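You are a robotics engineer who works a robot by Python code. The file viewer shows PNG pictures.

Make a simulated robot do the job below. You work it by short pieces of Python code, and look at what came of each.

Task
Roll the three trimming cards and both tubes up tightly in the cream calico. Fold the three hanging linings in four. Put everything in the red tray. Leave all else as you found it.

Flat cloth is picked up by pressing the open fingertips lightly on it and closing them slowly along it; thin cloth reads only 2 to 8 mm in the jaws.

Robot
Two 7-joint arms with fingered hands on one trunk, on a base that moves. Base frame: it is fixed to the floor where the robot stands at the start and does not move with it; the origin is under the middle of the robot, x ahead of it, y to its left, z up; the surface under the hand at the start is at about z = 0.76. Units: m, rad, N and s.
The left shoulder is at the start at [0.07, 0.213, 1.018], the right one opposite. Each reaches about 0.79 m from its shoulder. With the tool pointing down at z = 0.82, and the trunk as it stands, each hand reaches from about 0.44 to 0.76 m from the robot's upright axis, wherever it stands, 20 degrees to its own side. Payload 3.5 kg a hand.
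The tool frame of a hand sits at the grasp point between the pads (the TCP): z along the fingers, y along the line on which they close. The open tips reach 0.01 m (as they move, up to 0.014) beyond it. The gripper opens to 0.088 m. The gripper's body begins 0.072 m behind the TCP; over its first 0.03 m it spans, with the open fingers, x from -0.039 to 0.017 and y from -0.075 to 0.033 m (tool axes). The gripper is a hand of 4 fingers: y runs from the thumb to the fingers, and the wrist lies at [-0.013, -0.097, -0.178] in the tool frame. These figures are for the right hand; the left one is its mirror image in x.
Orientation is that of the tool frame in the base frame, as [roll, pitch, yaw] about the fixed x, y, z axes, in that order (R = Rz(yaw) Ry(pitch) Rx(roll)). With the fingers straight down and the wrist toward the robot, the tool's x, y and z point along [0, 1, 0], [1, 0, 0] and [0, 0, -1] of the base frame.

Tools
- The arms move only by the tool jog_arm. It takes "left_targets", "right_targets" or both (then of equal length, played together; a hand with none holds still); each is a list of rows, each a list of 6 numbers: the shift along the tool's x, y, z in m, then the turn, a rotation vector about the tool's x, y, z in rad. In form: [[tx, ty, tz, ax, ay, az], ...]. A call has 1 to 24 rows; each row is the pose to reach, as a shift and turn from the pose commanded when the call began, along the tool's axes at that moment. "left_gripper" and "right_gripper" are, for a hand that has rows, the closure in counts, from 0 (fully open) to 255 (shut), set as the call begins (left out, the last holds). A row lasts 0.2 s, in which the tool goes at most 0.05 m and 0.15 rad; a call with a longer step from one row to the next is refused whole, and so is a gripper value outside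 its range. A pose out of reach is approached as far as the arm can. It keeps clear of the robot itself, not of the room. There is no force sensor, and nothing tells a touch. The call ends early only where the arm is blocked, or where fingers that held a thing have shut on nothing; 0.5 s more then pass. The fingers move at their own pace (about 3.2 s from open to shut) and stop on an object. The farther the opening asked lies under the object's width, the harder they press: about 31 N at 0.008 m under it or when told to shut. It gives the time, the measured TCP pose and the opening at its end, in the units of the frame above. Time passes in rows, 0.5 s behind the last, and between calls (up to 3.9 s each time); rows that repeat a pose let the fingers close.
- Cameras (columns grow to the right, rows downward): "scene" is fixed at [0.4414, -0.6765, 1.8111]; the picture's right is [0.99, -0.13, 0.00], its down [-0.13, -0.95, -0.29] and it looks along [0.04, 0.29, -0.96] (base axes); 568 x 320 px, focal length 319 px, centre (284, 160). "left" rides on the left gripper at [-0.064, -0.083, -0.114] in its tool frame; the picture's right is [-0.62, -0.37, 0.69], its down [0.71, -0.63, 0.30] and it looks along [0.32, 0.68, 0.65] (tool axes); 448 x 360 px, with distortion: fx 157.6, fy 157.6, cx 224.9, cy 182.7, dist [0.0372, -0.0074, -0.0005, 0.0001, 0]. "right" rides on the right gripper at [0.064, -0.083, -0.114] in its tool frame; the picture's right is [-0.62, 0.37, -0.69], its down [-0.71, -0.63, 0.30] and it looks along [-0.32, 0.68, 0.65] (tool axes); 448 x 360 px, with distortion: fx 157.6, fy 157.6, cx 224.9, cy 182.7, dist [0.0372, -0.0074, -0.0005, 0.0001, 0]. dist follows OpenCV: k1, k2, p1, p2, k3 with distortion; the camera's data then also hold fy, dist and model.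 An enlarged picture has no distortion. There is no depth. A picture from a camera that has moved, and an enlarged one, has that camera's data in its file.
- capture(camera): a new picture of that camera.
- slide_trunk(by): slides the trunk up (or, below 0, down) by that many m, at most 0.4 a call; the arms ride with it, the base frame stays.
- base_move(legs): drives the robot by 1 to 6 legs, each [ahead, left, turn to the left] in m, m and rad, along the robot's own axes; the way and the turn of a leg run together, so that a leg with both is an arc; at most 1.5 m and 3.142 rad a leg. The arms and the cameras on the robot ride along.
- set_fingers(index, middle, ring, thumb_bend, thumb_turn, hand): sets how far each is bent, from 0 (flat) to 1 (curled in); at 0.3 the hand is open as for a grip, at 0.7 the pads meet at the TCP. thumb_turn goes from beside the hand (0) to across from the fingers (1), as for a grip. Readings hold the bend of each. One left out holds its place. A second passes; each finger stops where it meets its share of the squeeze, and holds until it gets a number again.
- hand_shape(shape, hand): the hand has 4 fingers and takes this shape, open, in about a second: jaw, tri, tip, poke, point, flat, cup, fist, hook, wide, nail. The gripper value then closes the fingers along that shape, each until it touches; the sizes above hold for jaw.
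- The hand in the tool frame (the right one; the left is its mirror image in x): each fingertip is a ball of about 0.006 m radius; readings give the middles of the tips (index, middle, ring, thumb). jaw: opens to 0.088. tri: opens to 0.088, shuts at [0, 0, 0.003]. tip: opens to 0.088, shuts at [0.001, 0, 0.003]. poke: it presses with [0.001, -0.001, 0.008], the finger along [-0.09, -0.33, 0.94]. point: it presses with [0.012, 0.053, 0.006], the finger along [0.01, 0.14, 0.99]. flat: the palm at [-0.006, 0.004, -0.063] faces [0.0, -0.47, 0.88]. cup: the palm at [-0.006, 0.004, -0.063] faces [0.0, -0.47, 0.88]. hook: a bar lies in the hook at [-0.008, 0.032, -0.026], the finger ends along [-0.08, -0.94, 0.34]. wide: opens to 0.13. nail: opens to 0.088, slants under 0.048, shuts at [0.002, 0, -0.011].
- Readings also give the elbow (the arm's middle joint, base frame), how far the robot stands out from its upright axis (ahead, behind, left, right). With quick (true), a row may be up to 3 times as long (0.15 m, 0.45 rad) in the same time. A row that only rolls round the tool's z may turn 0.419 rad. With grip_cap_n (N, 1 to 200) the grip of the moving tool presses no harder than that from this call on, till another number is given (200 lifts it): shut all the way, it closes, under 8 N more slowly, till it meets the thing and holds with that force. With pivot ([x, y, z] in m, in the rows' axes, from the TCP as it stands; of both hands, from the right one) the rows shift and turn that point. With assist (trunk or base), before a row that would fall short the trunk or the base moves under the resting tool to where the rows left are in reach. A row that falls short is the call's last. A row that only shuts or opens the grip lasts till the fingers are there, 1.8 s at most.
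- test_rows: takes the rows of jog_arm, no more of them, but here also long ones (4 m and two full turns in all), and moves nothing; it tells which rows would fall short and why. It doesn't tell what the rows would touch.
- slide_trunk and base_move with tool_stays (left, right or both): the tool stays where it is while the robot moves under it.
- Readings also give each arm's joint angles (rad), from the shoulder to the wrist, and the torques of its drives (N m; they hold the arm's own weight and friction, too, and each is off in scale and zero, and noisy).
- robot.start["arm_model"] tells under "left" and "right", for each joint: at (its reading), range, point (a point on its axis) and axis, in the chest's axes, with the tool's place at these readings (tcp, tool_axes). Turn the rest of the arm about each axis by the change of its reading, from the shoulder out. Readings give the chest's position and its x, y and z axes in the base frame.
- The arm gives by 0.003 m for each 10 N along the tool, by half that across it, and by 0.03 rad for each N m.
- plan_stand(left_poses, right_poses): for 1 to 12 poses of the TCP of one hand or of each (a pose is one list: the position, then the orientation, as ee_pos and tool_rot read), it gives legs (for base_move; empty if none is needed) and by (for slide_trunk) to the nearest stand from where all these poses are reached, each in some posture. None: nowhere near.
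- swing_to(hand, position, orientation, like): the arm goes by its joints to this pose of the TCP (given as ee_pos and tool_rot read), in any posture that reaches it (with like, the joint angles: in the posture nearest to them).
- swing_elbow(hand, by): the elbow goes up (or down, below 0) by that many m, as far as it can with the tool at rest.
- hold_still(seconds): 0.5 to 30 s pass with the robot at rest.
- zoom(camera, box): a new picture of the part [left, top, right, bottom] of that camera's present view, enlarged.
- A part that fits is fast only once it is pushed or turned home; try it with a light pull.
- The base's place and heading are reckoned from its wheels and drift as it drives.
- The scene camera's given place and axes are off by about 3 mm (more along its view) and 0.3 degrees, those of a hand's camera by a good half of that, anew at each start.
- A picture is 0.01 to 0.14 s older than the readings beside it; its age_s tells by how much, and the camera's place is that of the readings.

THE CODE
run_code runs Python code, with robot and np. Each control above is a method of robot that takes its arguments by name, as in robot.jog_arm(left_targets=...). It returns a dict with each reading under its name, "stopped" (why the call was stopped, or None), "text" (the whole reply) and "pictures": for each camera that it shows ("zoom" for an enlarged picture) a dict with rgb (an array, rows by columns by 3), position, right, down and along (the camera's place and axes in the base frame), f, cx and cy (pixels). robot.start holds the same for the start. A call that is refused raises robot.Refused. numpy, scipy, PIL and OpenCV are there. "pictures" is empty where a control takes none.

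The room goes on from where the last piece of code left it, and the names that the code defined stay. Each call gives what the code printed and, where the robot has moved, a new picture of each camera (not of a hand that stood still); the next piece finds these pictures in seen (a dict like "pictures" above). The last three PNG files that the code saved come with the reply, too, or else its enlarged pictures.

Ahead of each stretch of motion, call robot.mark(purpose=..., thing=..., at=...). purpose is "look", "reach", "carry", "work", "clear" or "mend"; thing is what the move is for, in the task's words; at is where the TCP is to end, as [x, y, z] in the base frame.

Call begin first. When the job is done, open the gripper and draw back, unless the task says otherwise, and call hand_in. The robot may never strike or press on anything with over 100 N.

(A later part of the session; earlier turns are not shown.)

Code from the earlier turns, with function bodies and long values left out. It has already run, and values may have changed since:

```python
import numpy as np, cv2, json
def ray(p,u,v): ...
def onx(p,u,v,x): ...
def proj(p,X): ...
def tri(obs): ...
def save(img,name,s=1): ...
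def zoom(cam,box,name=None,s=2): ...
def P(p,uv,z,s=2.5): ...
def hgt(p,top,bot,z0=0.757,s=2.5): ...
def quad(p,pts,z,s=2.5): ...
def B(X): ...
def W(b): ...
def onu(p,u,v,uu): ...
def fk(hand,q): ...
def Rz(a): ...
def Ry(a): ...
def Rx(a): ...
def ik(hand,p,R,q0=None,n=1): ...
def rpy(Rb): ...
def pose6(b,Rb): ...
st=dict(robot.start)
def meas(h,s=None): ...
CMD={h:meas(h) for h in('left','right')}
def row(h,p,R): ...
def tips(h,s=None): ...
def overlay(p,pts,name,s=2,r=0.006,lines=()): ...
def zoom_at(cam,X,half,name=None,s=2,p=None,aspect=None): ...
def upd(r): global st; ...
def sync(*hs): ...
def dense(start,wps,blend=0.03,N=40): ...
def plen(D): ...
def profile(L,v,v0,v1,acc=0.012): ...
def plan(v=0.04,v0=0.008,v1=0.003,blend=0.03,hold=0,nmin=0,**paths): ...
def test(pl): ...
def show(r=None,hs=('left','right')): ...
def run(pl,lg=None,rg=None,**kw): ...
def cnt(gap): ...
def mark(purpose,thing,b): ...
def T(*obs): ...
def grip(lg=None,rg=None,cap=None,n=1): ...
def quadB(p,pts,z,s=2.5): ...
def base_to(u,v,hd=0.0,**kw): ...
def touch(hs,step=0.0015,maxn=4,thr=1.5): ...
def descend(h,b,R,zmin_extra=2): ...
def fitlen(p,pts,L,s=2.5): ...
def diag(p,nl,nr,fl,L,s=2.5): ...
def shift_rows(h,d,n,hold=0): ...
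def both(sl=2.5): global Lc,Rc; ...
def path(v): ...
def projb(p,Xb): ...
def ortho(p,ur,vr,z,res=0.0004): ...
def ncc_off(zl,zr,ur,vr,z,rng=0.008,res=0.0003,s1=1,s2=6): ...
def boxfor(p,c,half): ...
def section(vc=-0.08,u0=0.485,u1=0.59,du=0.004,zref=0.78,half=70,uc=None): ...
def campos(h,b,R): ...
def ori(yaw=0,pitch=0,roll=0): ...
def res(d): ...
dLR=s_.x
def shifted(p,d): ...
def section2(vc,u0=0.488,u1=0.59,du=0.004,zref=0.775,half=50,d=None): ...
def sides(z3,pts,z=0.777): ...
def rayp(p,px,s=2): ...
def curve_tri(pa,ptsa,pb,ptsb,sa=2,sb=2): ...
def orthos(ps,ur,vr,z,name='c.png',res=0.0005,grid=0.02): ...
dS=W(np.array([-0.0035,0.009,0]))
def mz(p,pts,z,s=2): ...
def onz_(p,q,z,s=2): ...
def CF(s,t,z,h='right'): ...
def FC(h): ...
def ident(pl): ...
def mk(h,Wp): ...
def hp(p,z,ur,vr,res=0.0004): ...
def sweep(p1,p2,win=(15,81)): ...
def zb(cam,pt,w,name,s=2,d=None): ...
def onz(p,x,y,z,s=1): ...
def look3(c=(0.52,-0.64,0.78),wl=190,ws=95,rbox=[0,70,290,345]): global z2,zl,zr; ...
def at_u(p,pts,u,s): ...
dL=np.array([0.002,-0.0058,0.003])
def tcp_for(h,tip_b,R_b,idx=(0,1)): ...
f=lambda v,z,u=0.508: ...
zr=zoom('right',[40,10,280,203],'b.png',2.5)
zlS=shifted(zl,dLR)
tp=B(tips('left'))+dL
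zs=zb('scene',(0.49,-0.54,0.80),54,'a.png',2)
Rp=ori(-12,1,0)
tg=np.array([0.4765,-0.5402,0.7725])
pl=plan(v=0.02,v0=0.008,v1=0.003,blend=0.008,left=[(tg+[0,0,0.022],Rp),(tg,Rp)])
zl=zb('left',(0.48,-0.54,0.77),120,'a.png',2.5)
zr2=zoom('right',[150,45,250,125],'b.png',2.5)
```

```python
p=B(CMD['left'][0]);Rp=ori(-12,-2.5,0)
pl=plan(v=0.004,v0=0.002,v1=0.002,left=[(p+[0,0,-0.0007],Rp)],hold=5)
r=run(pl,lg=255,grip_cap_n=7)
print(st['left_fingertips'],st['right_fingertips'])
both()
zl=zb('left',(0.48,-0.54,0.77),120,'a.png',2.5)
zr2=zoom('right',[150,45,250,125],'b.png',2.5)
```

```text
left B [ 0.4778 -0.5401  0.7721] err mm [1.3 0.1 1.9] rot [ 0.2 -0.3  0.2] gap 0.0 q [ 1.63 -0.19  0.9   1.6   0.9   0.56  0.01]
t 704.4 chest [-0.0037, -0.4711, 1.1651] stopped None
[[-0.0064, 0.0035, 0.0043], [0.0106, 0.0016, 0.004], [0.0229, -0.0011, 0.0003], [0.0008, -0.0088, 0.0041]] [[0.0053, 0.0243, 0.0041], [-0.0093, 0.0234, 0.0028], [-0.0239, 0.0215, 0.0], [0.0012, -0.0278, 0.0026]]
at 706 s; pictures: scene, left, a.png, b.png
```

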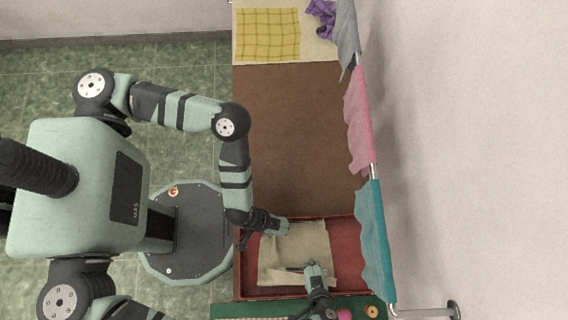

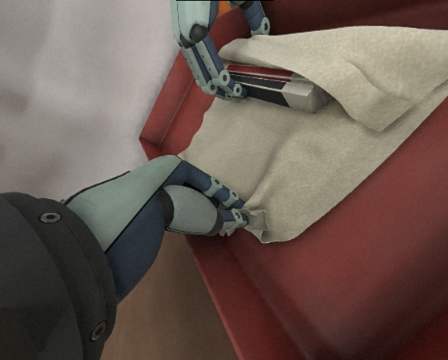

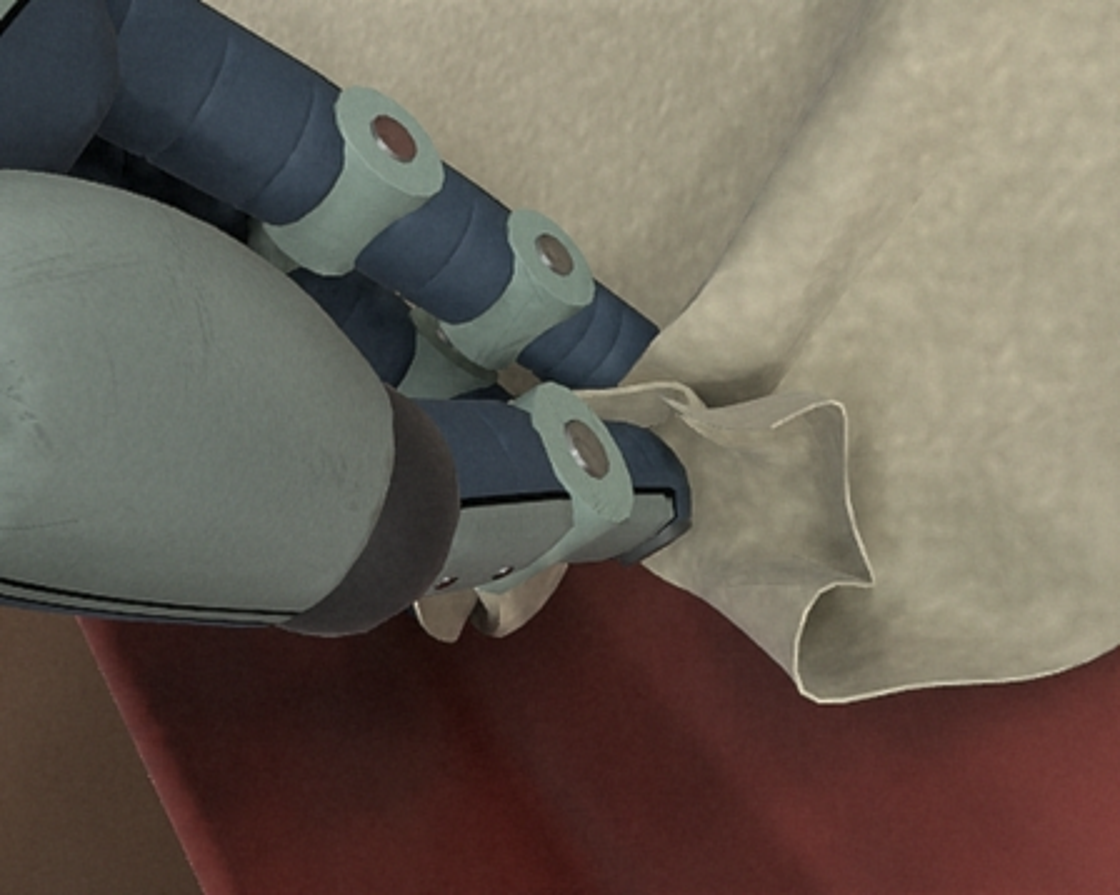

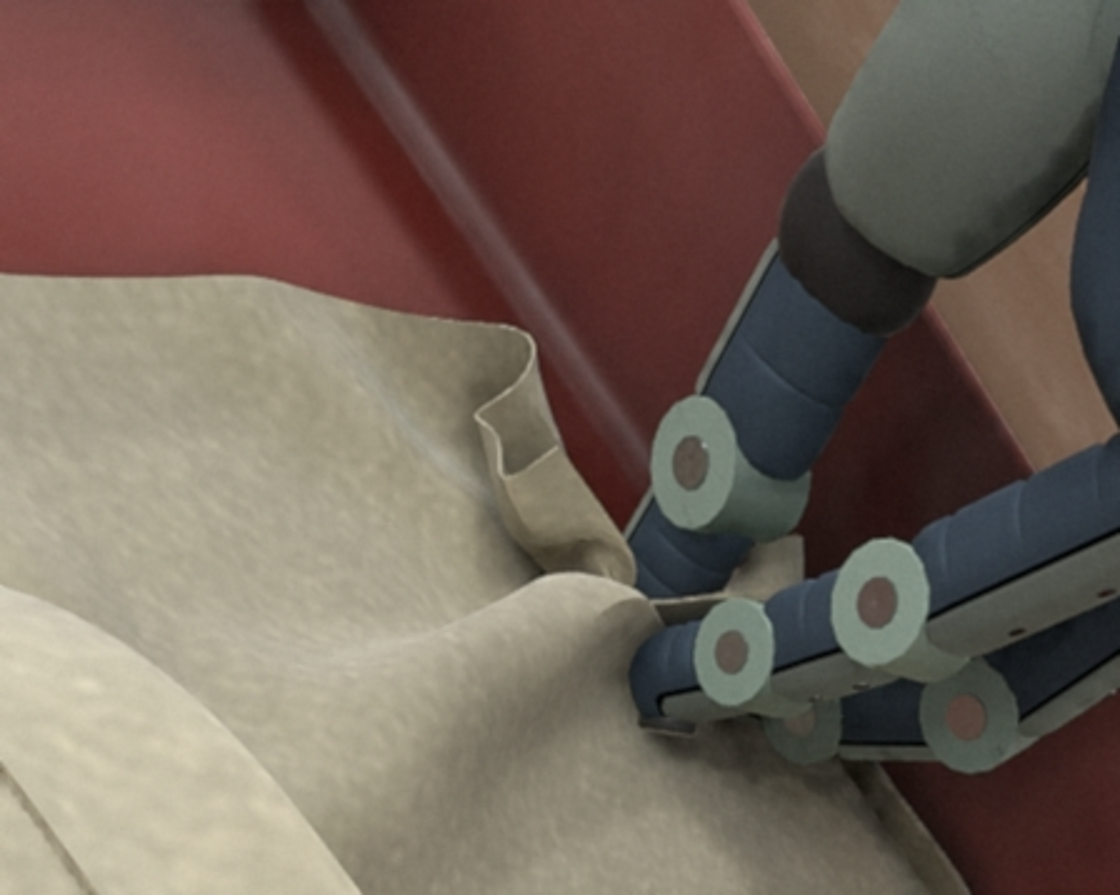

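```python
p=B(CMD['left'][0])
tg=np.array([0.485,-0.580,0.838])
mark('work','calico: lift the outer hem',tg)
pl=plan(v=0.015,v0=0.005,v1=0.004,blend=0.02,left=[(p+[0,-0.003,0.025],ori(-12,0,0)),(tg,ori(-20,0,0))])
r=run(pl)
print(st['left_fingertips'])
both()
z2=zb('scene',(0.53,-0.62,0.78),150,'c.png',2)
zr=zoom('right',[110,10,330,187],'b.png',2.5)
```

```text
left B [ 0.4858 -0.5798  0.838 ] err mm [0.8 0.2 0. ] rot [0.2 0.3 0.3] gap 0.0 q [ 1.78 -0.2   1.02  1.63  0.91  0.47 -0.1 ]
t 707.8 chest [-0.003, -0.4711, 1.1651] stopped None
[[-0.0064, 0.0035, 0.0043], [0.0106, 0.0016, 0.004], [0.0229, -0.0011, 0.0003], [-0.0005, -0.0082, 0.0042]]
at 710 s; pictures: scene, left, a.png, c.png, b.png
```

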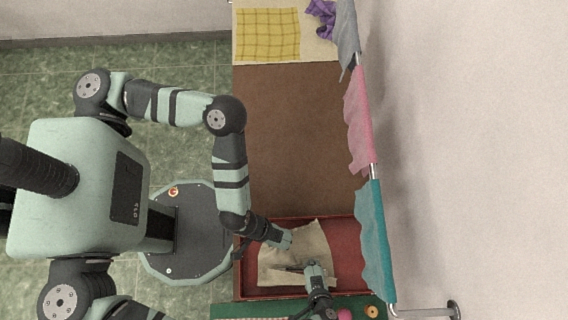

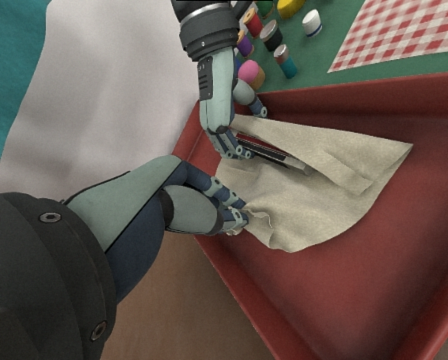

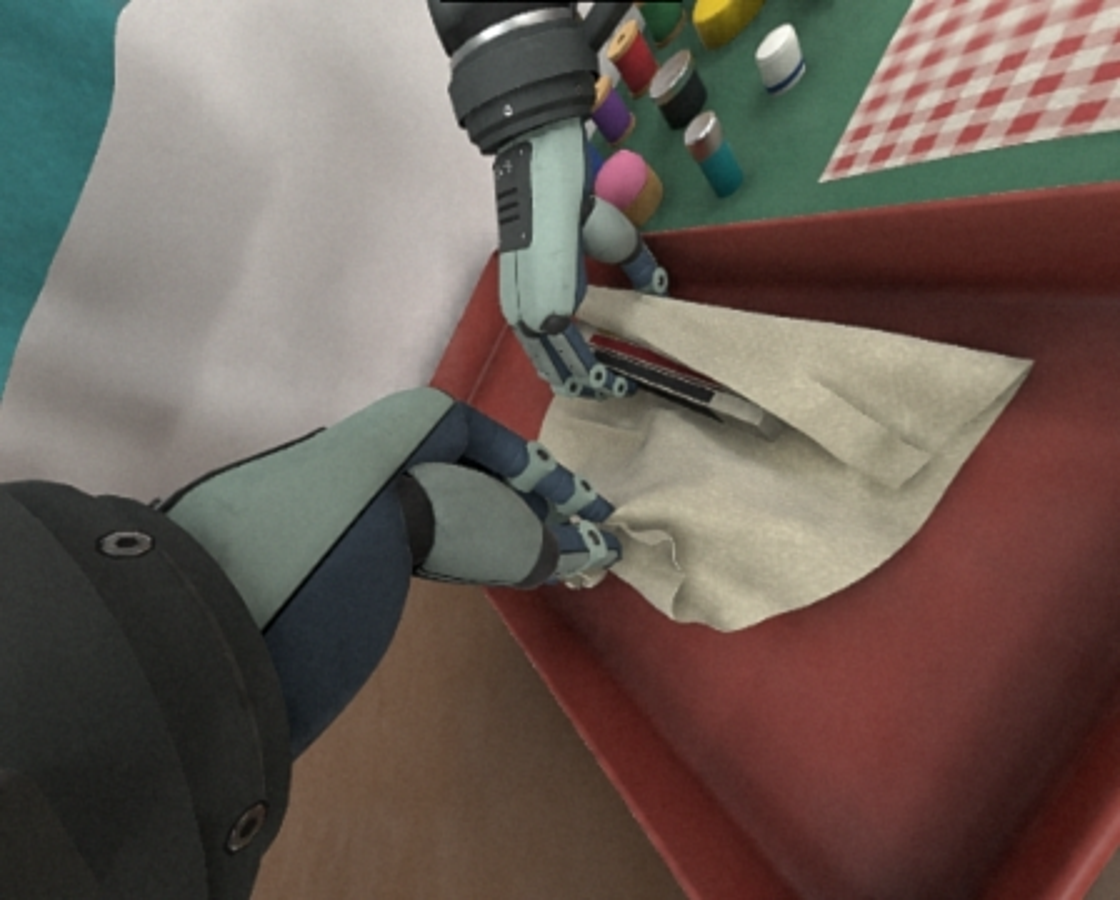

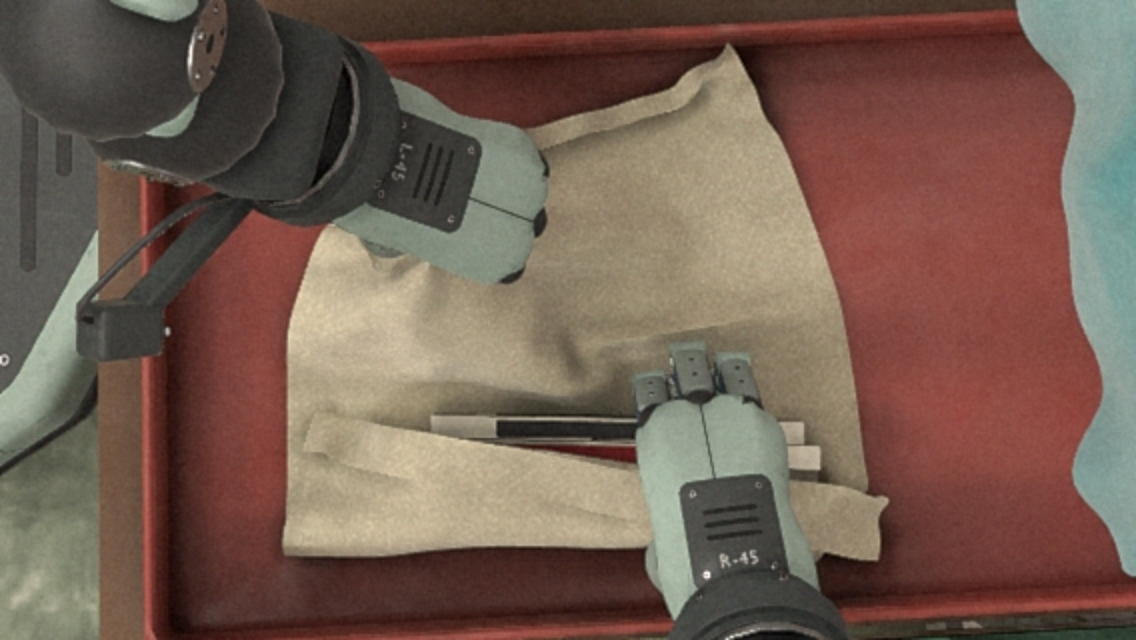

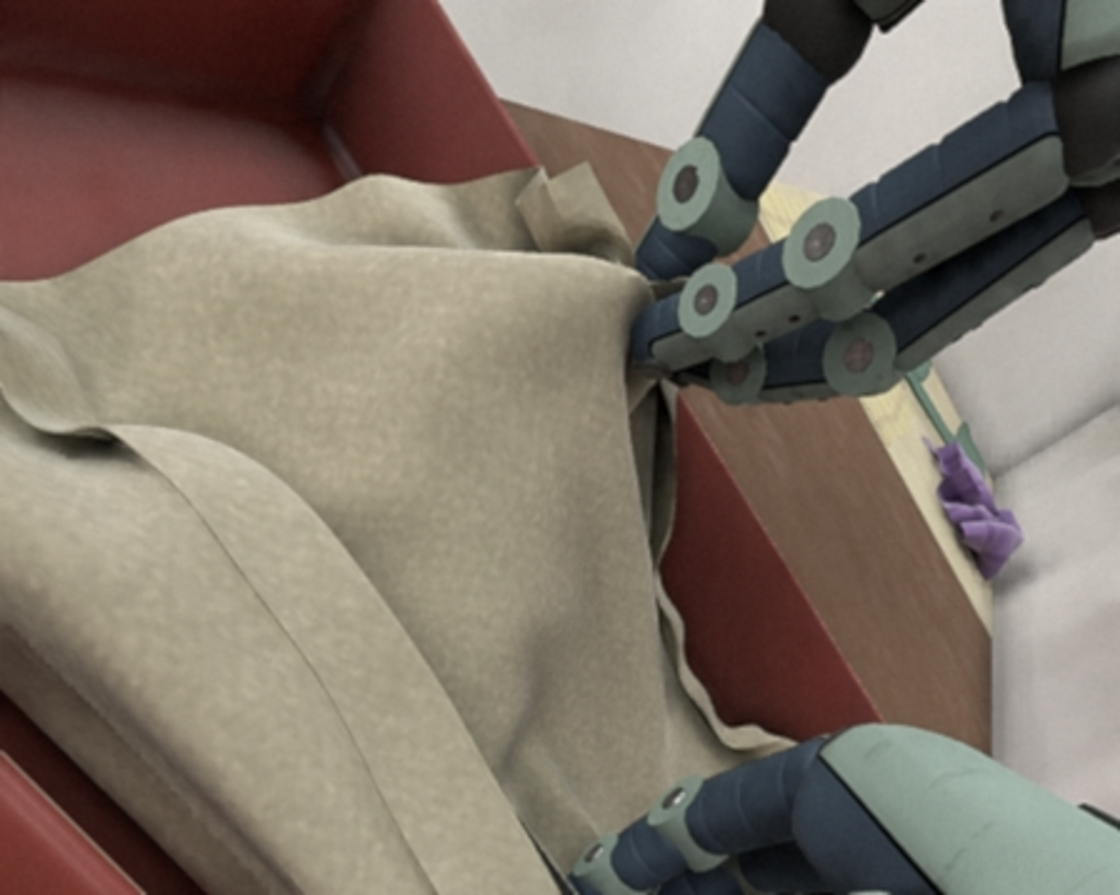

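```python
z2S=shifted(z2,dS)
curve_tri(z2S,[(535,128),(560,120),(600,108),(640,97),(672,86),(700,64),(727,45)],zr,[(676,390),(675,490),(662,565),(682,620),(688,665),(725,722),(770,730),(800,742)],2,2.5)
print()
curve_tri(z2S,[(545,148),(600,131),(640,119),(680,108)],zr,[(660,480),(657,570),(675,630),(680,680),(722,742),(760,750),(800,745)],2,2.5)
zr2=zoom('right',[200,70,300,180],'b.png',2.5)
zs=zb('scene',(0.56,-0.55,0.79),60,'a.png',2)
```

```text
(535, 128) [ 0.519 -0.543  0.794] 0.1 [667. 538.]
(560, 120) [ 0.53  -0.539  0.786] 0.2 [668. 582.]
(600, 108) [ 0.547 -0.534  0.777] 0.1 [685. 640.]
(640, 97) [ 0.564 -0.53   0.771] 0.1 [704. 689.]
(672, 86) [ 0.579 -0.526  0.769] 0.2 [725. 722.]
(700, 64) [ 0.59  -0.518  0.776] 0.0 [768. 730.]
(727, 45) [ 0.602 -0.511  0.78 ] 0.0 [799. 742.]

(545, 148) [ 0.523 -0.551  0.791] 0.2 [657. 563.]
(600, 131) [ 0.546 -0.544  0.778] 0.1 [677. 648.]
(640, 119) [ 0.564 -0.539  0.771] 0.1 [694. 701.]
(680, 108) [ 0.581 -0.535  0.768] 0.0 [722. 742.]
at 712 s; pictures: b.png, a.png
```

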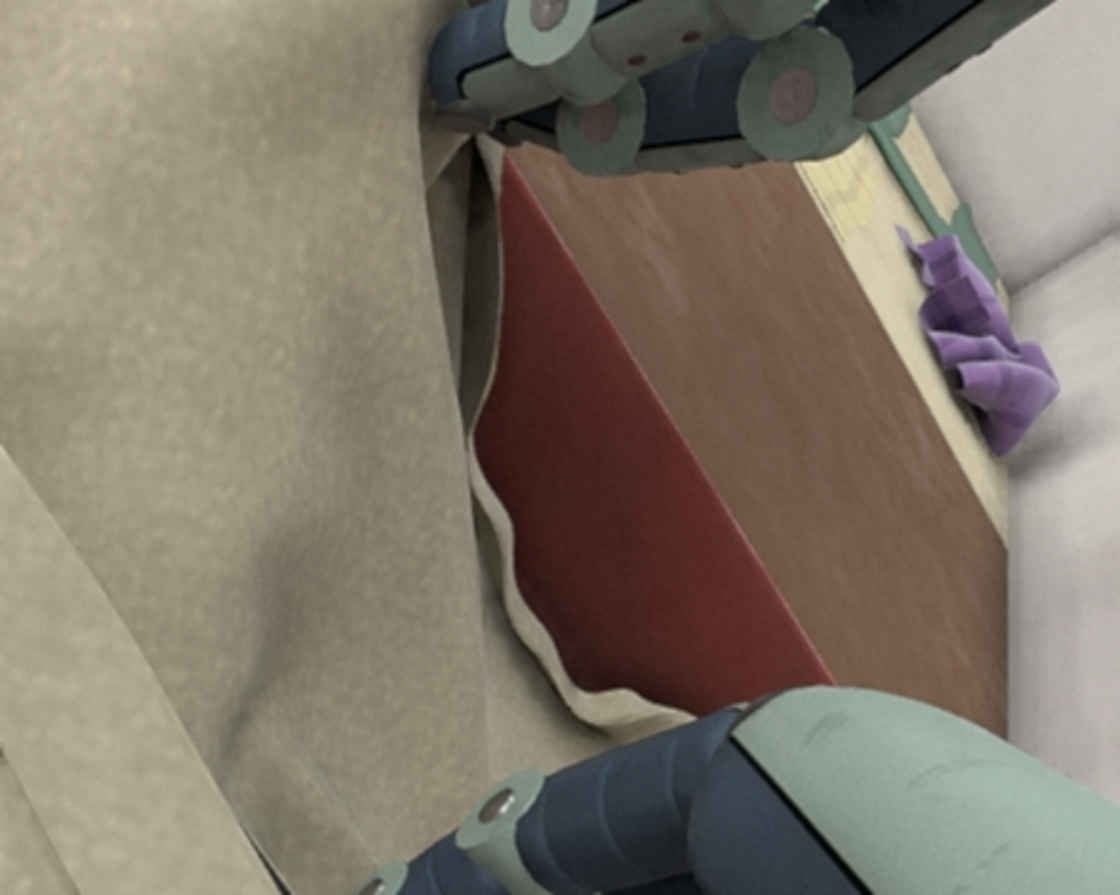

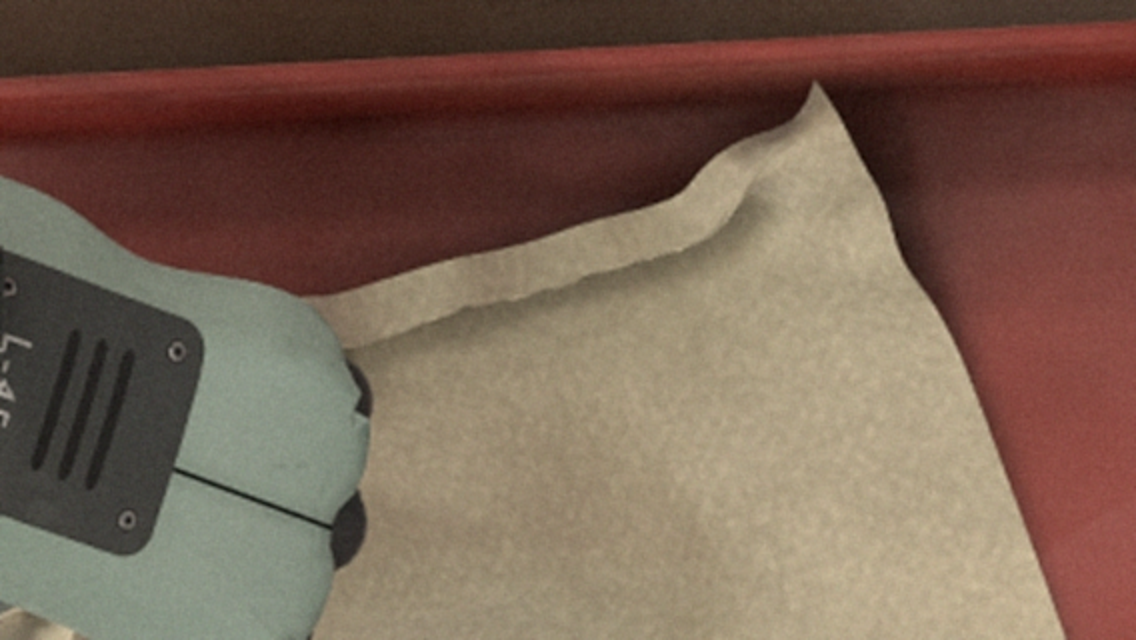

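```python
pr=B(CMD['right'][0]);Rr=ori(93,3,0)
mark('clear','calico bundle',pr+[0,0.002,0.045])
pl=plan(v=0.002,v0=0.001,v1=0.001,right=[(pr+[0,0.002,0],Rr)],hold=3)
r=run(pl,rg=cnt(0.051)); print(st['right_fingertips'])
pl=plan(v=0.025,v0=0.004,v1=0.006,blend=0.02,right=[(pr+[0,0.002,0.05],Rr,0.012),((0.60,-0.60,0.85),ori(100,2,0),0.03),((0.60,-0.565,0.835),ori(108,2,0))])
test(pl)
```

```text
right B [ 0.5681 -0.6784  0.7766] err mm [ 0.1 -0.4 -0.6] rot [ 0.2  0.  -0. ] gap 0.0522 q [ 1.59  0.55  0.62  1.08  0.02 -0.87 -2.05]
t 713.2 chest [-0.0031, -0.4711, 1.1651] stopped None
[[0.005, 0.0313, 0.0034], [-0.0087, 0.0318, 0.0031], [-0.0238, 0.0309, -0.0003], [0.0004, -0.0316, 0.002]]
9 rows: every row is in reach
at 713 s; pictures: scene, right
```

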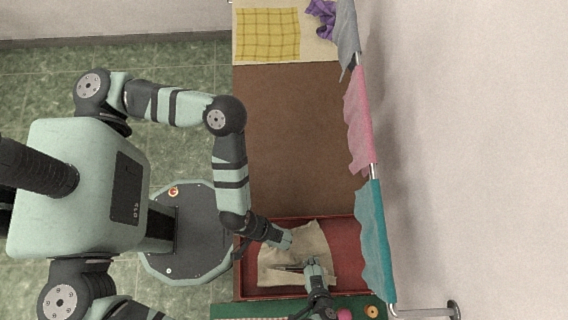

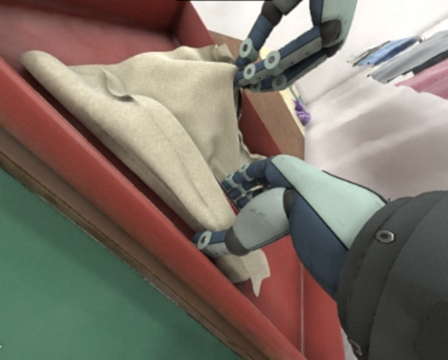

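```python
wr=np.array([-0.013,-0.097,-0.178]);cr=np.array([0.064,-0.083,-0.114])
for o in [(90,0,0),(90,0,15),(90,0,-15),(100,0,15),(100,0,-15),(108,0,-15),(108,0,15)]:
    R=ori(*o);print(o,'wrist',(R@wr).round(3),'cam',(R@cr).round(3))
print(st['right_elbow'] if 'right_elbow' in st else [k for k in st.keys()])
```

```text
(90, 0, 0) wrist [ 0.013 -0.097  0.178] cam [-0.064 -0.083  0.114]
(90, 0, 15) wrist [ 0.059 -0.097  0.169] cam [-0.032 -0.083  0.127]
(90, 0, -15) wrist [-0.034 -0.097  0.175] cam [-0.091 -0.083  0.094]
(100, 0, 15) wrist [ 0.075 -0.085  0.169] cam [-0.017 -0.087  0.127]
(100, 0, -15) wrist [-0.016 -0.101  0.175] cam [-0.076 -0.098  0.094]
(108, 0, -15) wrist [-0.002 -0.103  0.175] cam [-0.061 -0.107  0.094]
(108, 0, 15) wrist [ 0.086 -0.074  0.169] cam [-0.005 -0.089  0.127]
[0.2941, -0.8469, 1.148]
at 713 s; pictures: none, as the robot has not moved
```

```python
pr=B(CMD['right'][0])
mark('clear','calico bundle',(0.598,-0.672,0.835))
pl=plan(v=0.025,v0=0.004,v1=0.006,blend=0.02,right=[(pr+[0,0,0.045],Rr,0.012),((0.598,-0.672,0.835),ori(97,2,-12))])
r=run(pl)
mark('work','calico: draw the hem off the wall',(0.485,-0.645,0.86))
pl=plan(v=0.015,v0=0.006,v1=0.004,blend=0.02,left=[((0.485,-0.645,0.860),ori(-25,10,0))])
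t=test(pl)
if 'every row' in t['text']: r=run(pl)
both()
z2=zb('scene',(0.53,-0.62,0.78),150,'c.png',2)
```

```text
right B [ 0.5987 -0.6722  0.8349] err mm [ 0.7 -0.2 -0.1] rot [-0.1  0.1 -0. ] gap 0.0524 q [ 1.76  0.61  0.64  1.24  0.08 -0.75 -2.2 ]
t 715.0 chest [-0.0031, -0.4711, 1.1652] stopped None
6 rows: every row is in reach
left B [ 0.4857 -0.6452  0.8591] err mm [ 0.7 -0.2 -0.9] rot [ 0.1  0.2 -0.1] gap 0.0 q [ 1.7  -0.29  1.12  1.54  0.92  0.67 -0.22]
t 716.6 chest [-0.0031, -0.4714, 1.1653] stopped None
at 717 s; pictures: scene, right, left, a.png, b.png, c.png
```

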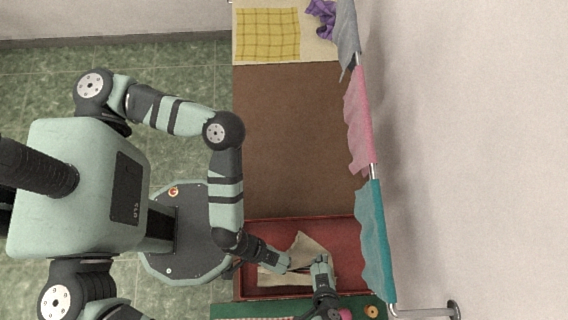

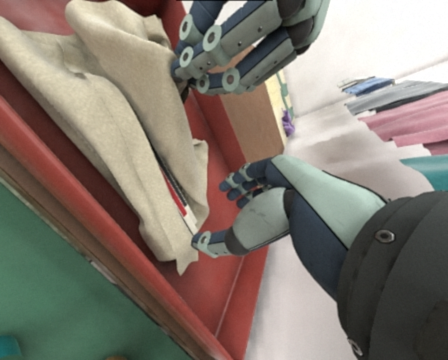

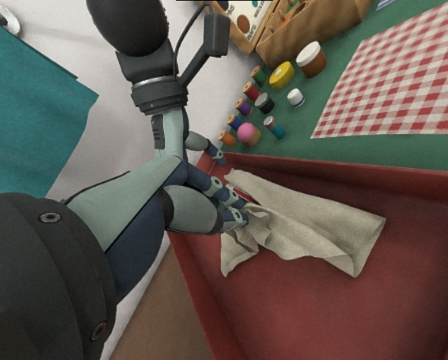

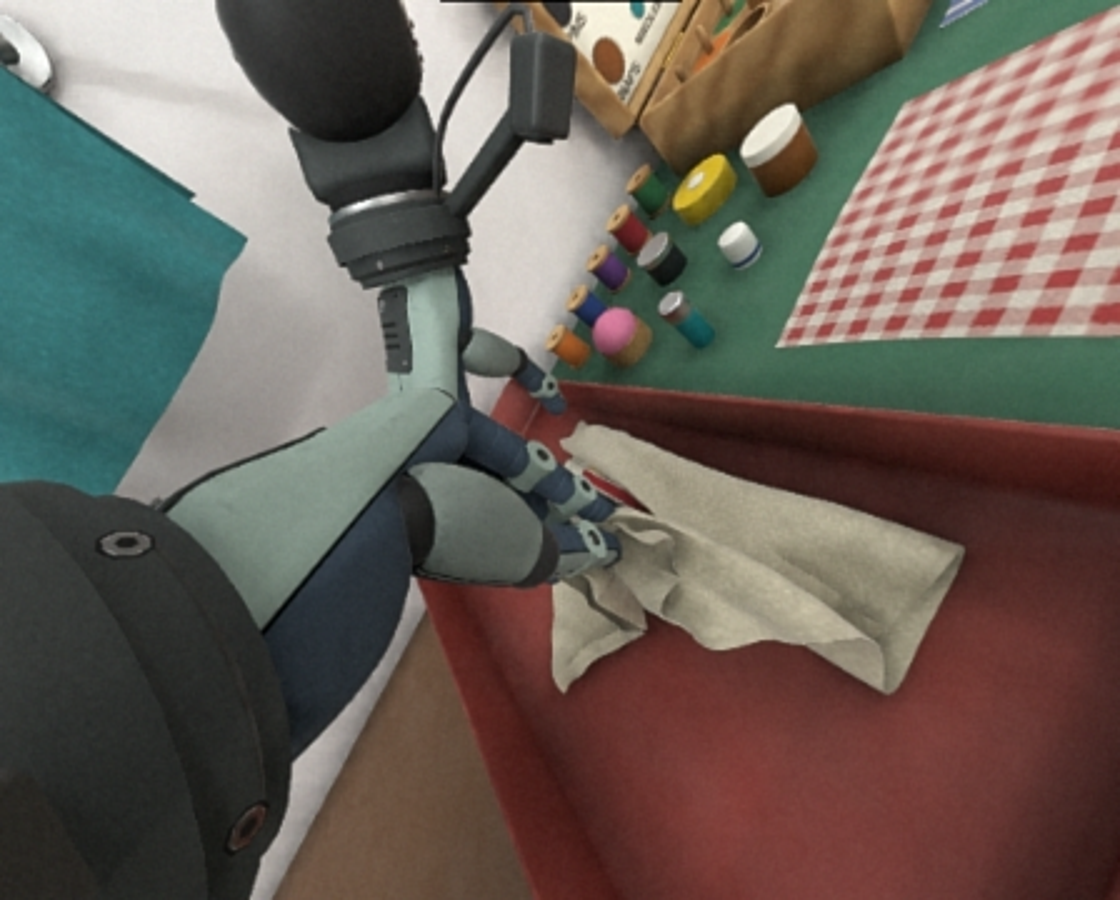

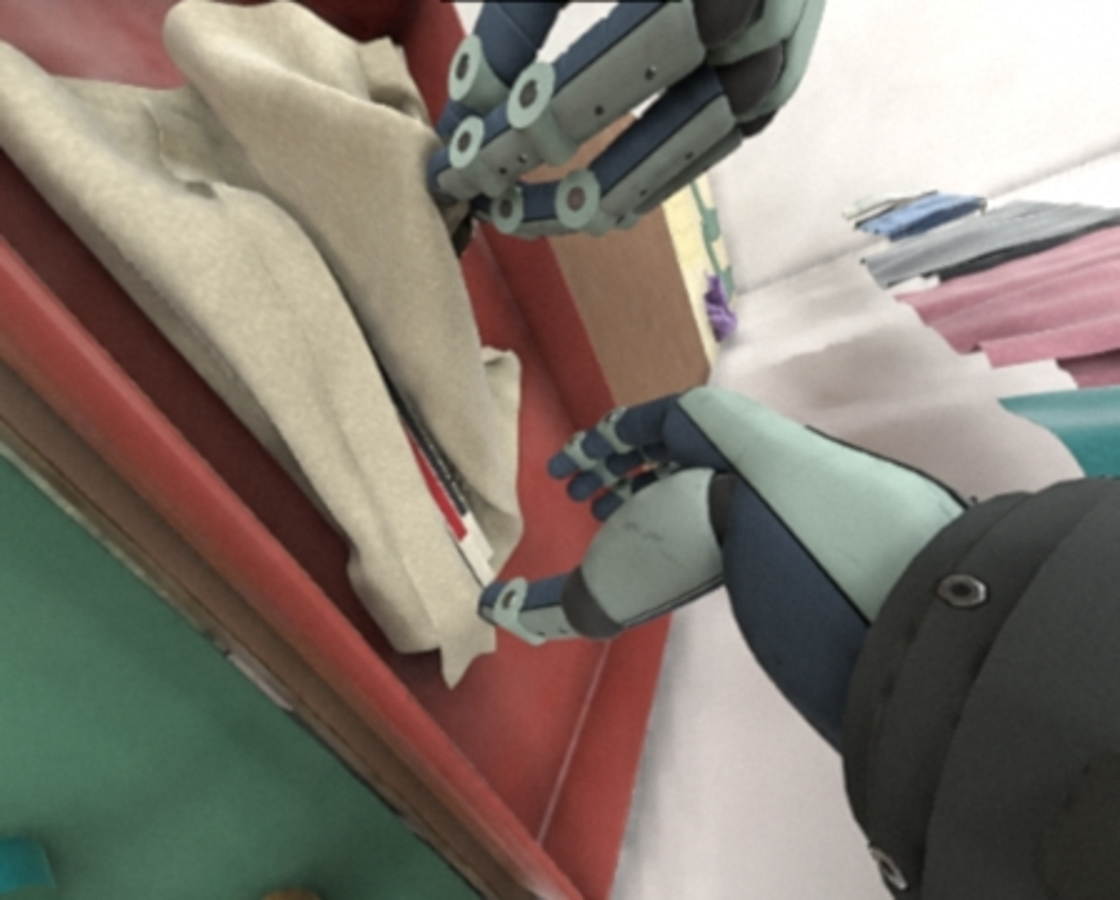

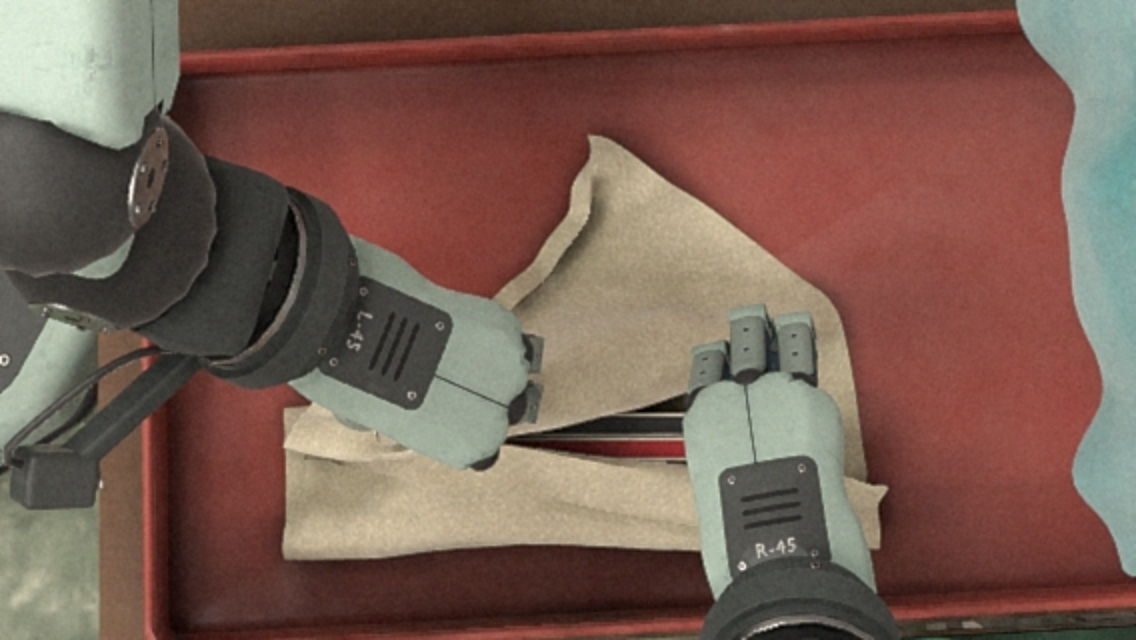

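```python
zl=zoom('left',[195,205,285,290],'a.png',2.5); zr=zoom('right',[160,115,260,215],'b.png',2.5)
z2=zb('scene',(0.57,-0.59,0.78),70,'c.png',2)
print(zl['rgb'].shape,zr['rgb'].shape)
```

```text
(358, 448, 3) (358, 448, 3)
at 717 s; pictures: a.png, b.png, c.png
```

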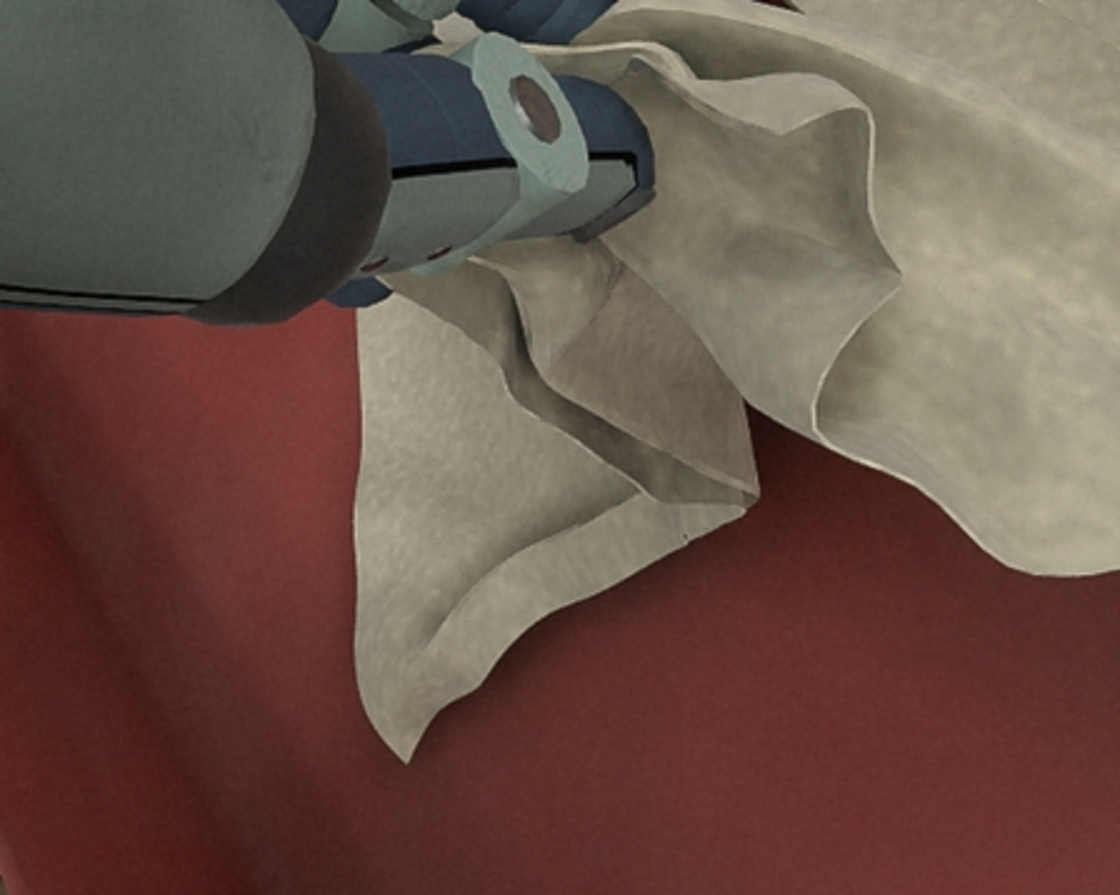

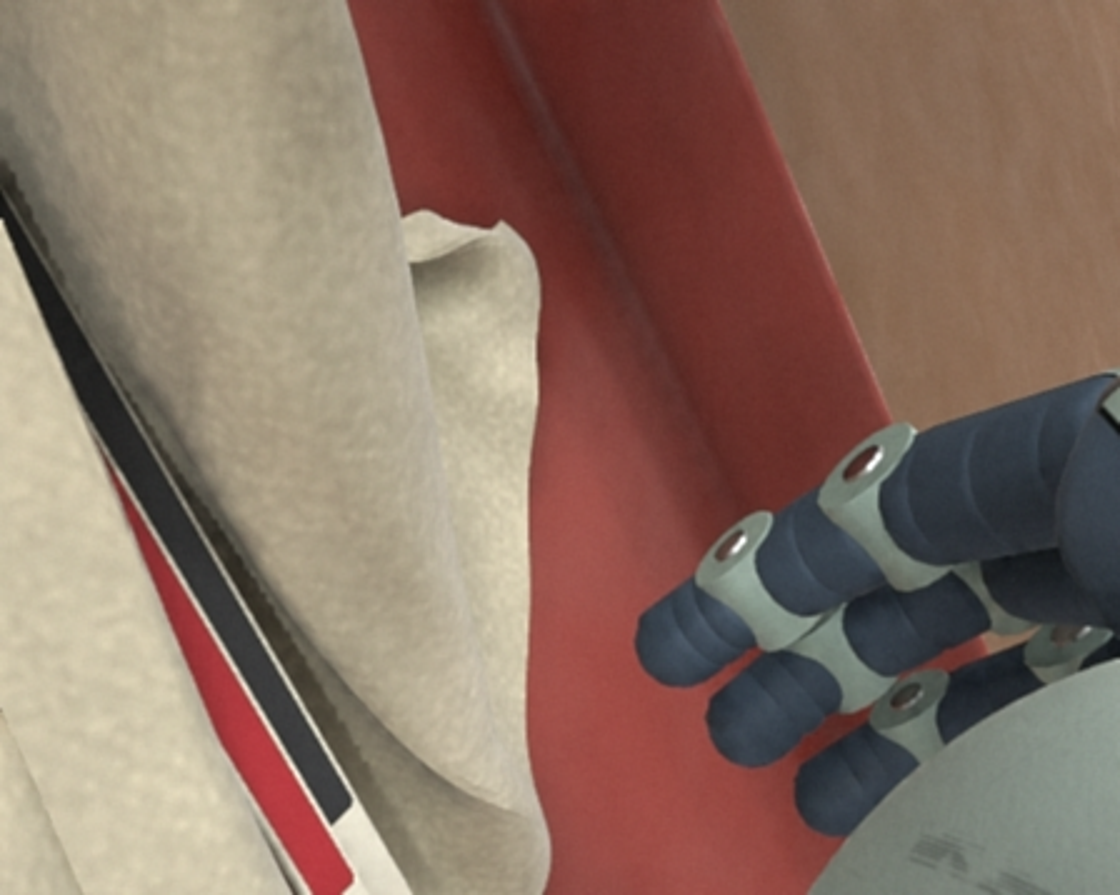

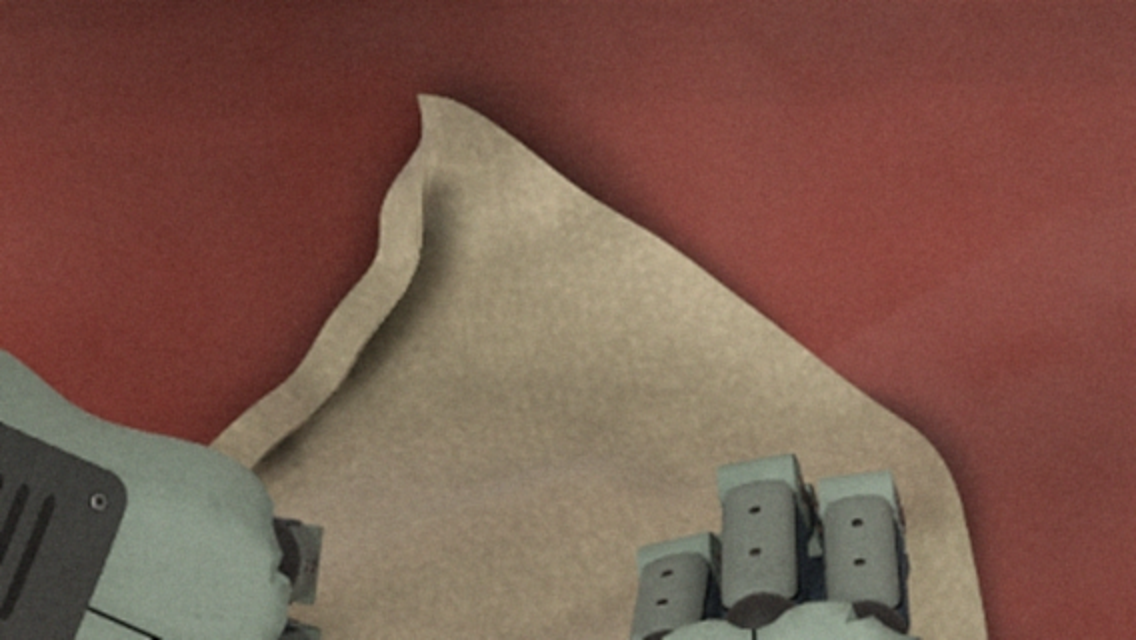

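```python
z2S=shifted(z2,dS);zlS=shifted(zl,dLR)
print('corner',T((zlS,408,765,2.5),(zr,500,221,2.5)),T((z2S,419,95,2),(zr,500,221,2.5)),T((z2S,419,95,2),(zlS,408,765,2.5)))
print('side edge');curve_tri(z2S,[(450,98),(490,122),(540,160),(590,195),(680,252),(800,345),(900,418)],zr,[(500,221),(525,243),(541,290),(537,380),(530,500),(528,640),(530,760),(548,840)],2,2.5)
print('cuff fold');curve_tri(z2S,[(421,140),(385,200),(377,258),(330,320),(280,385)],zlS,[(408,765),(438,712),(480,685),(520,635),(560,610),(680,548),(745,515)],2,2.5)
print('cuff edge');curve_tri(z2S,[(426,185),(421,255),(385,320),(330,400)],zlS,[(425,645),(470,590),(520,550),(580,525),(640,492)],2,2.5)
```

```text
corner (array([ 0.5449, -0.546 ,  0.7705]), array([0.0014, 0.0014])) (array([ 0.5433, -0.5449,  0.7682]), array([0.0011, 0.0011])) (array([ 0.5424, -0.5462,  0.7743]), array([0.001, 0.001]))
side edge
(450, 98) [ 0.548 -0.546  0.771] 0.0 [518. 236.]
(490, 122) [ 0.555 -0.551  0.774] 0.1 [537. 277.]
(540, 160) [ 0.565 -0.559  0.774] 0.1 [539. 340.]
(590, 195) [ 0.574 -0.566  0.772] 0.1 [536. 405.]
(680, 252) [ 0.591 -0.577  0.767] 0.1 [530. 520.]
(800, 345) [ 0.614 -0.596  0.765] 0.2 [529. 681.]
(900, 418) [ 0.632 -0.61   0.766] 0.0 [541. 810.]
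cuff fold
(421, 140) [ 0.542 -0.554  0.775] 0.0 [430. 726.]
(385, 200) [ 0.534 -0.565  0.779] 0.0 [475. 688.]
(377, 258) [ 0.532 -0.576  0.777] 0.0 [529. 629.]
(330, 320) [ 0.522 -0.587  0.781] 0.0 [588. 595.]
(280, 385) [ 0.512 -0.599  0.784] 0.1 [658. 559.]
cuff edge
(426, 185) [ 0.542 -0.563  0.782] 2.1 [425. 645.]
(421, 255) [ 0.54  -0.576  0.781] 0.0 [475. 586.]
(385, 320) [ 0.532 -0.588  0.782] 0.0 [539. 542.]
(330, 400) [ 0.521 -0.602  0.783] 0.0 [634. 495.]
at 717 s; pictures: none, as the robot has not moved
```

```python
Rq=ori(95,0,3)
tg=np.array([0.5535,-0.558,0.797])
pl=plan(v=0.025,v0=0.006,v1=0.004,blend=0.025,right=[((0.585,-0.585,0.835),ori(96,0,-6)),(tg,Rq)],left=[((0.458,-0.632,0.843),ori(-22,20,0))])
t=test(pl)
mark('reach','calico: far corner of the hem',tg)
if 'every row' in t['text']: r=run(pl,rg=cnt(0.027))
print(st['right_fingertips'])
both()
zl=zb('left',(0.55,-0.56,0.775),90,'a.png',2.5); zr=zb('right',(0.55,-0.56,0.775),110,'b.png',2.5)
z2=zb('scene',(0.53,-0.62,0.78),150,'c.png',2)
```

```text
8 rows: every row is in reach
right B [ 0.5538 -0.5584  0.7971] err mm [ 0.3 -0.4  0.1] rot [-0.1 -0.1 -0.2] gap 0.0277 q [ 1.66  0.36  0.73  1.23  0.2  -0.7  -1.92]
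left B [ 0.4589 -0.6314  0.8421] err mm [ 0.9  0.6 -0.9] rot [ 0.   0.1 -0.1] gap 0.0 q [ 1.48 -0.26  1.18  1.66  1.12  1.11 -0.11]
t 718.8 chest [-0.0031, -0.4709, 1.1652] stopped None
[[0.0048, 0.0208, 0.0023], [-0.0086, 0.0192, 0.0026], [-0.0237, 0.0194, 0.0008], [-0.0004, -0.0199, 0.0022]]
at 719 s; pictures: scene, right, left, a.png, b.png, c.png
```

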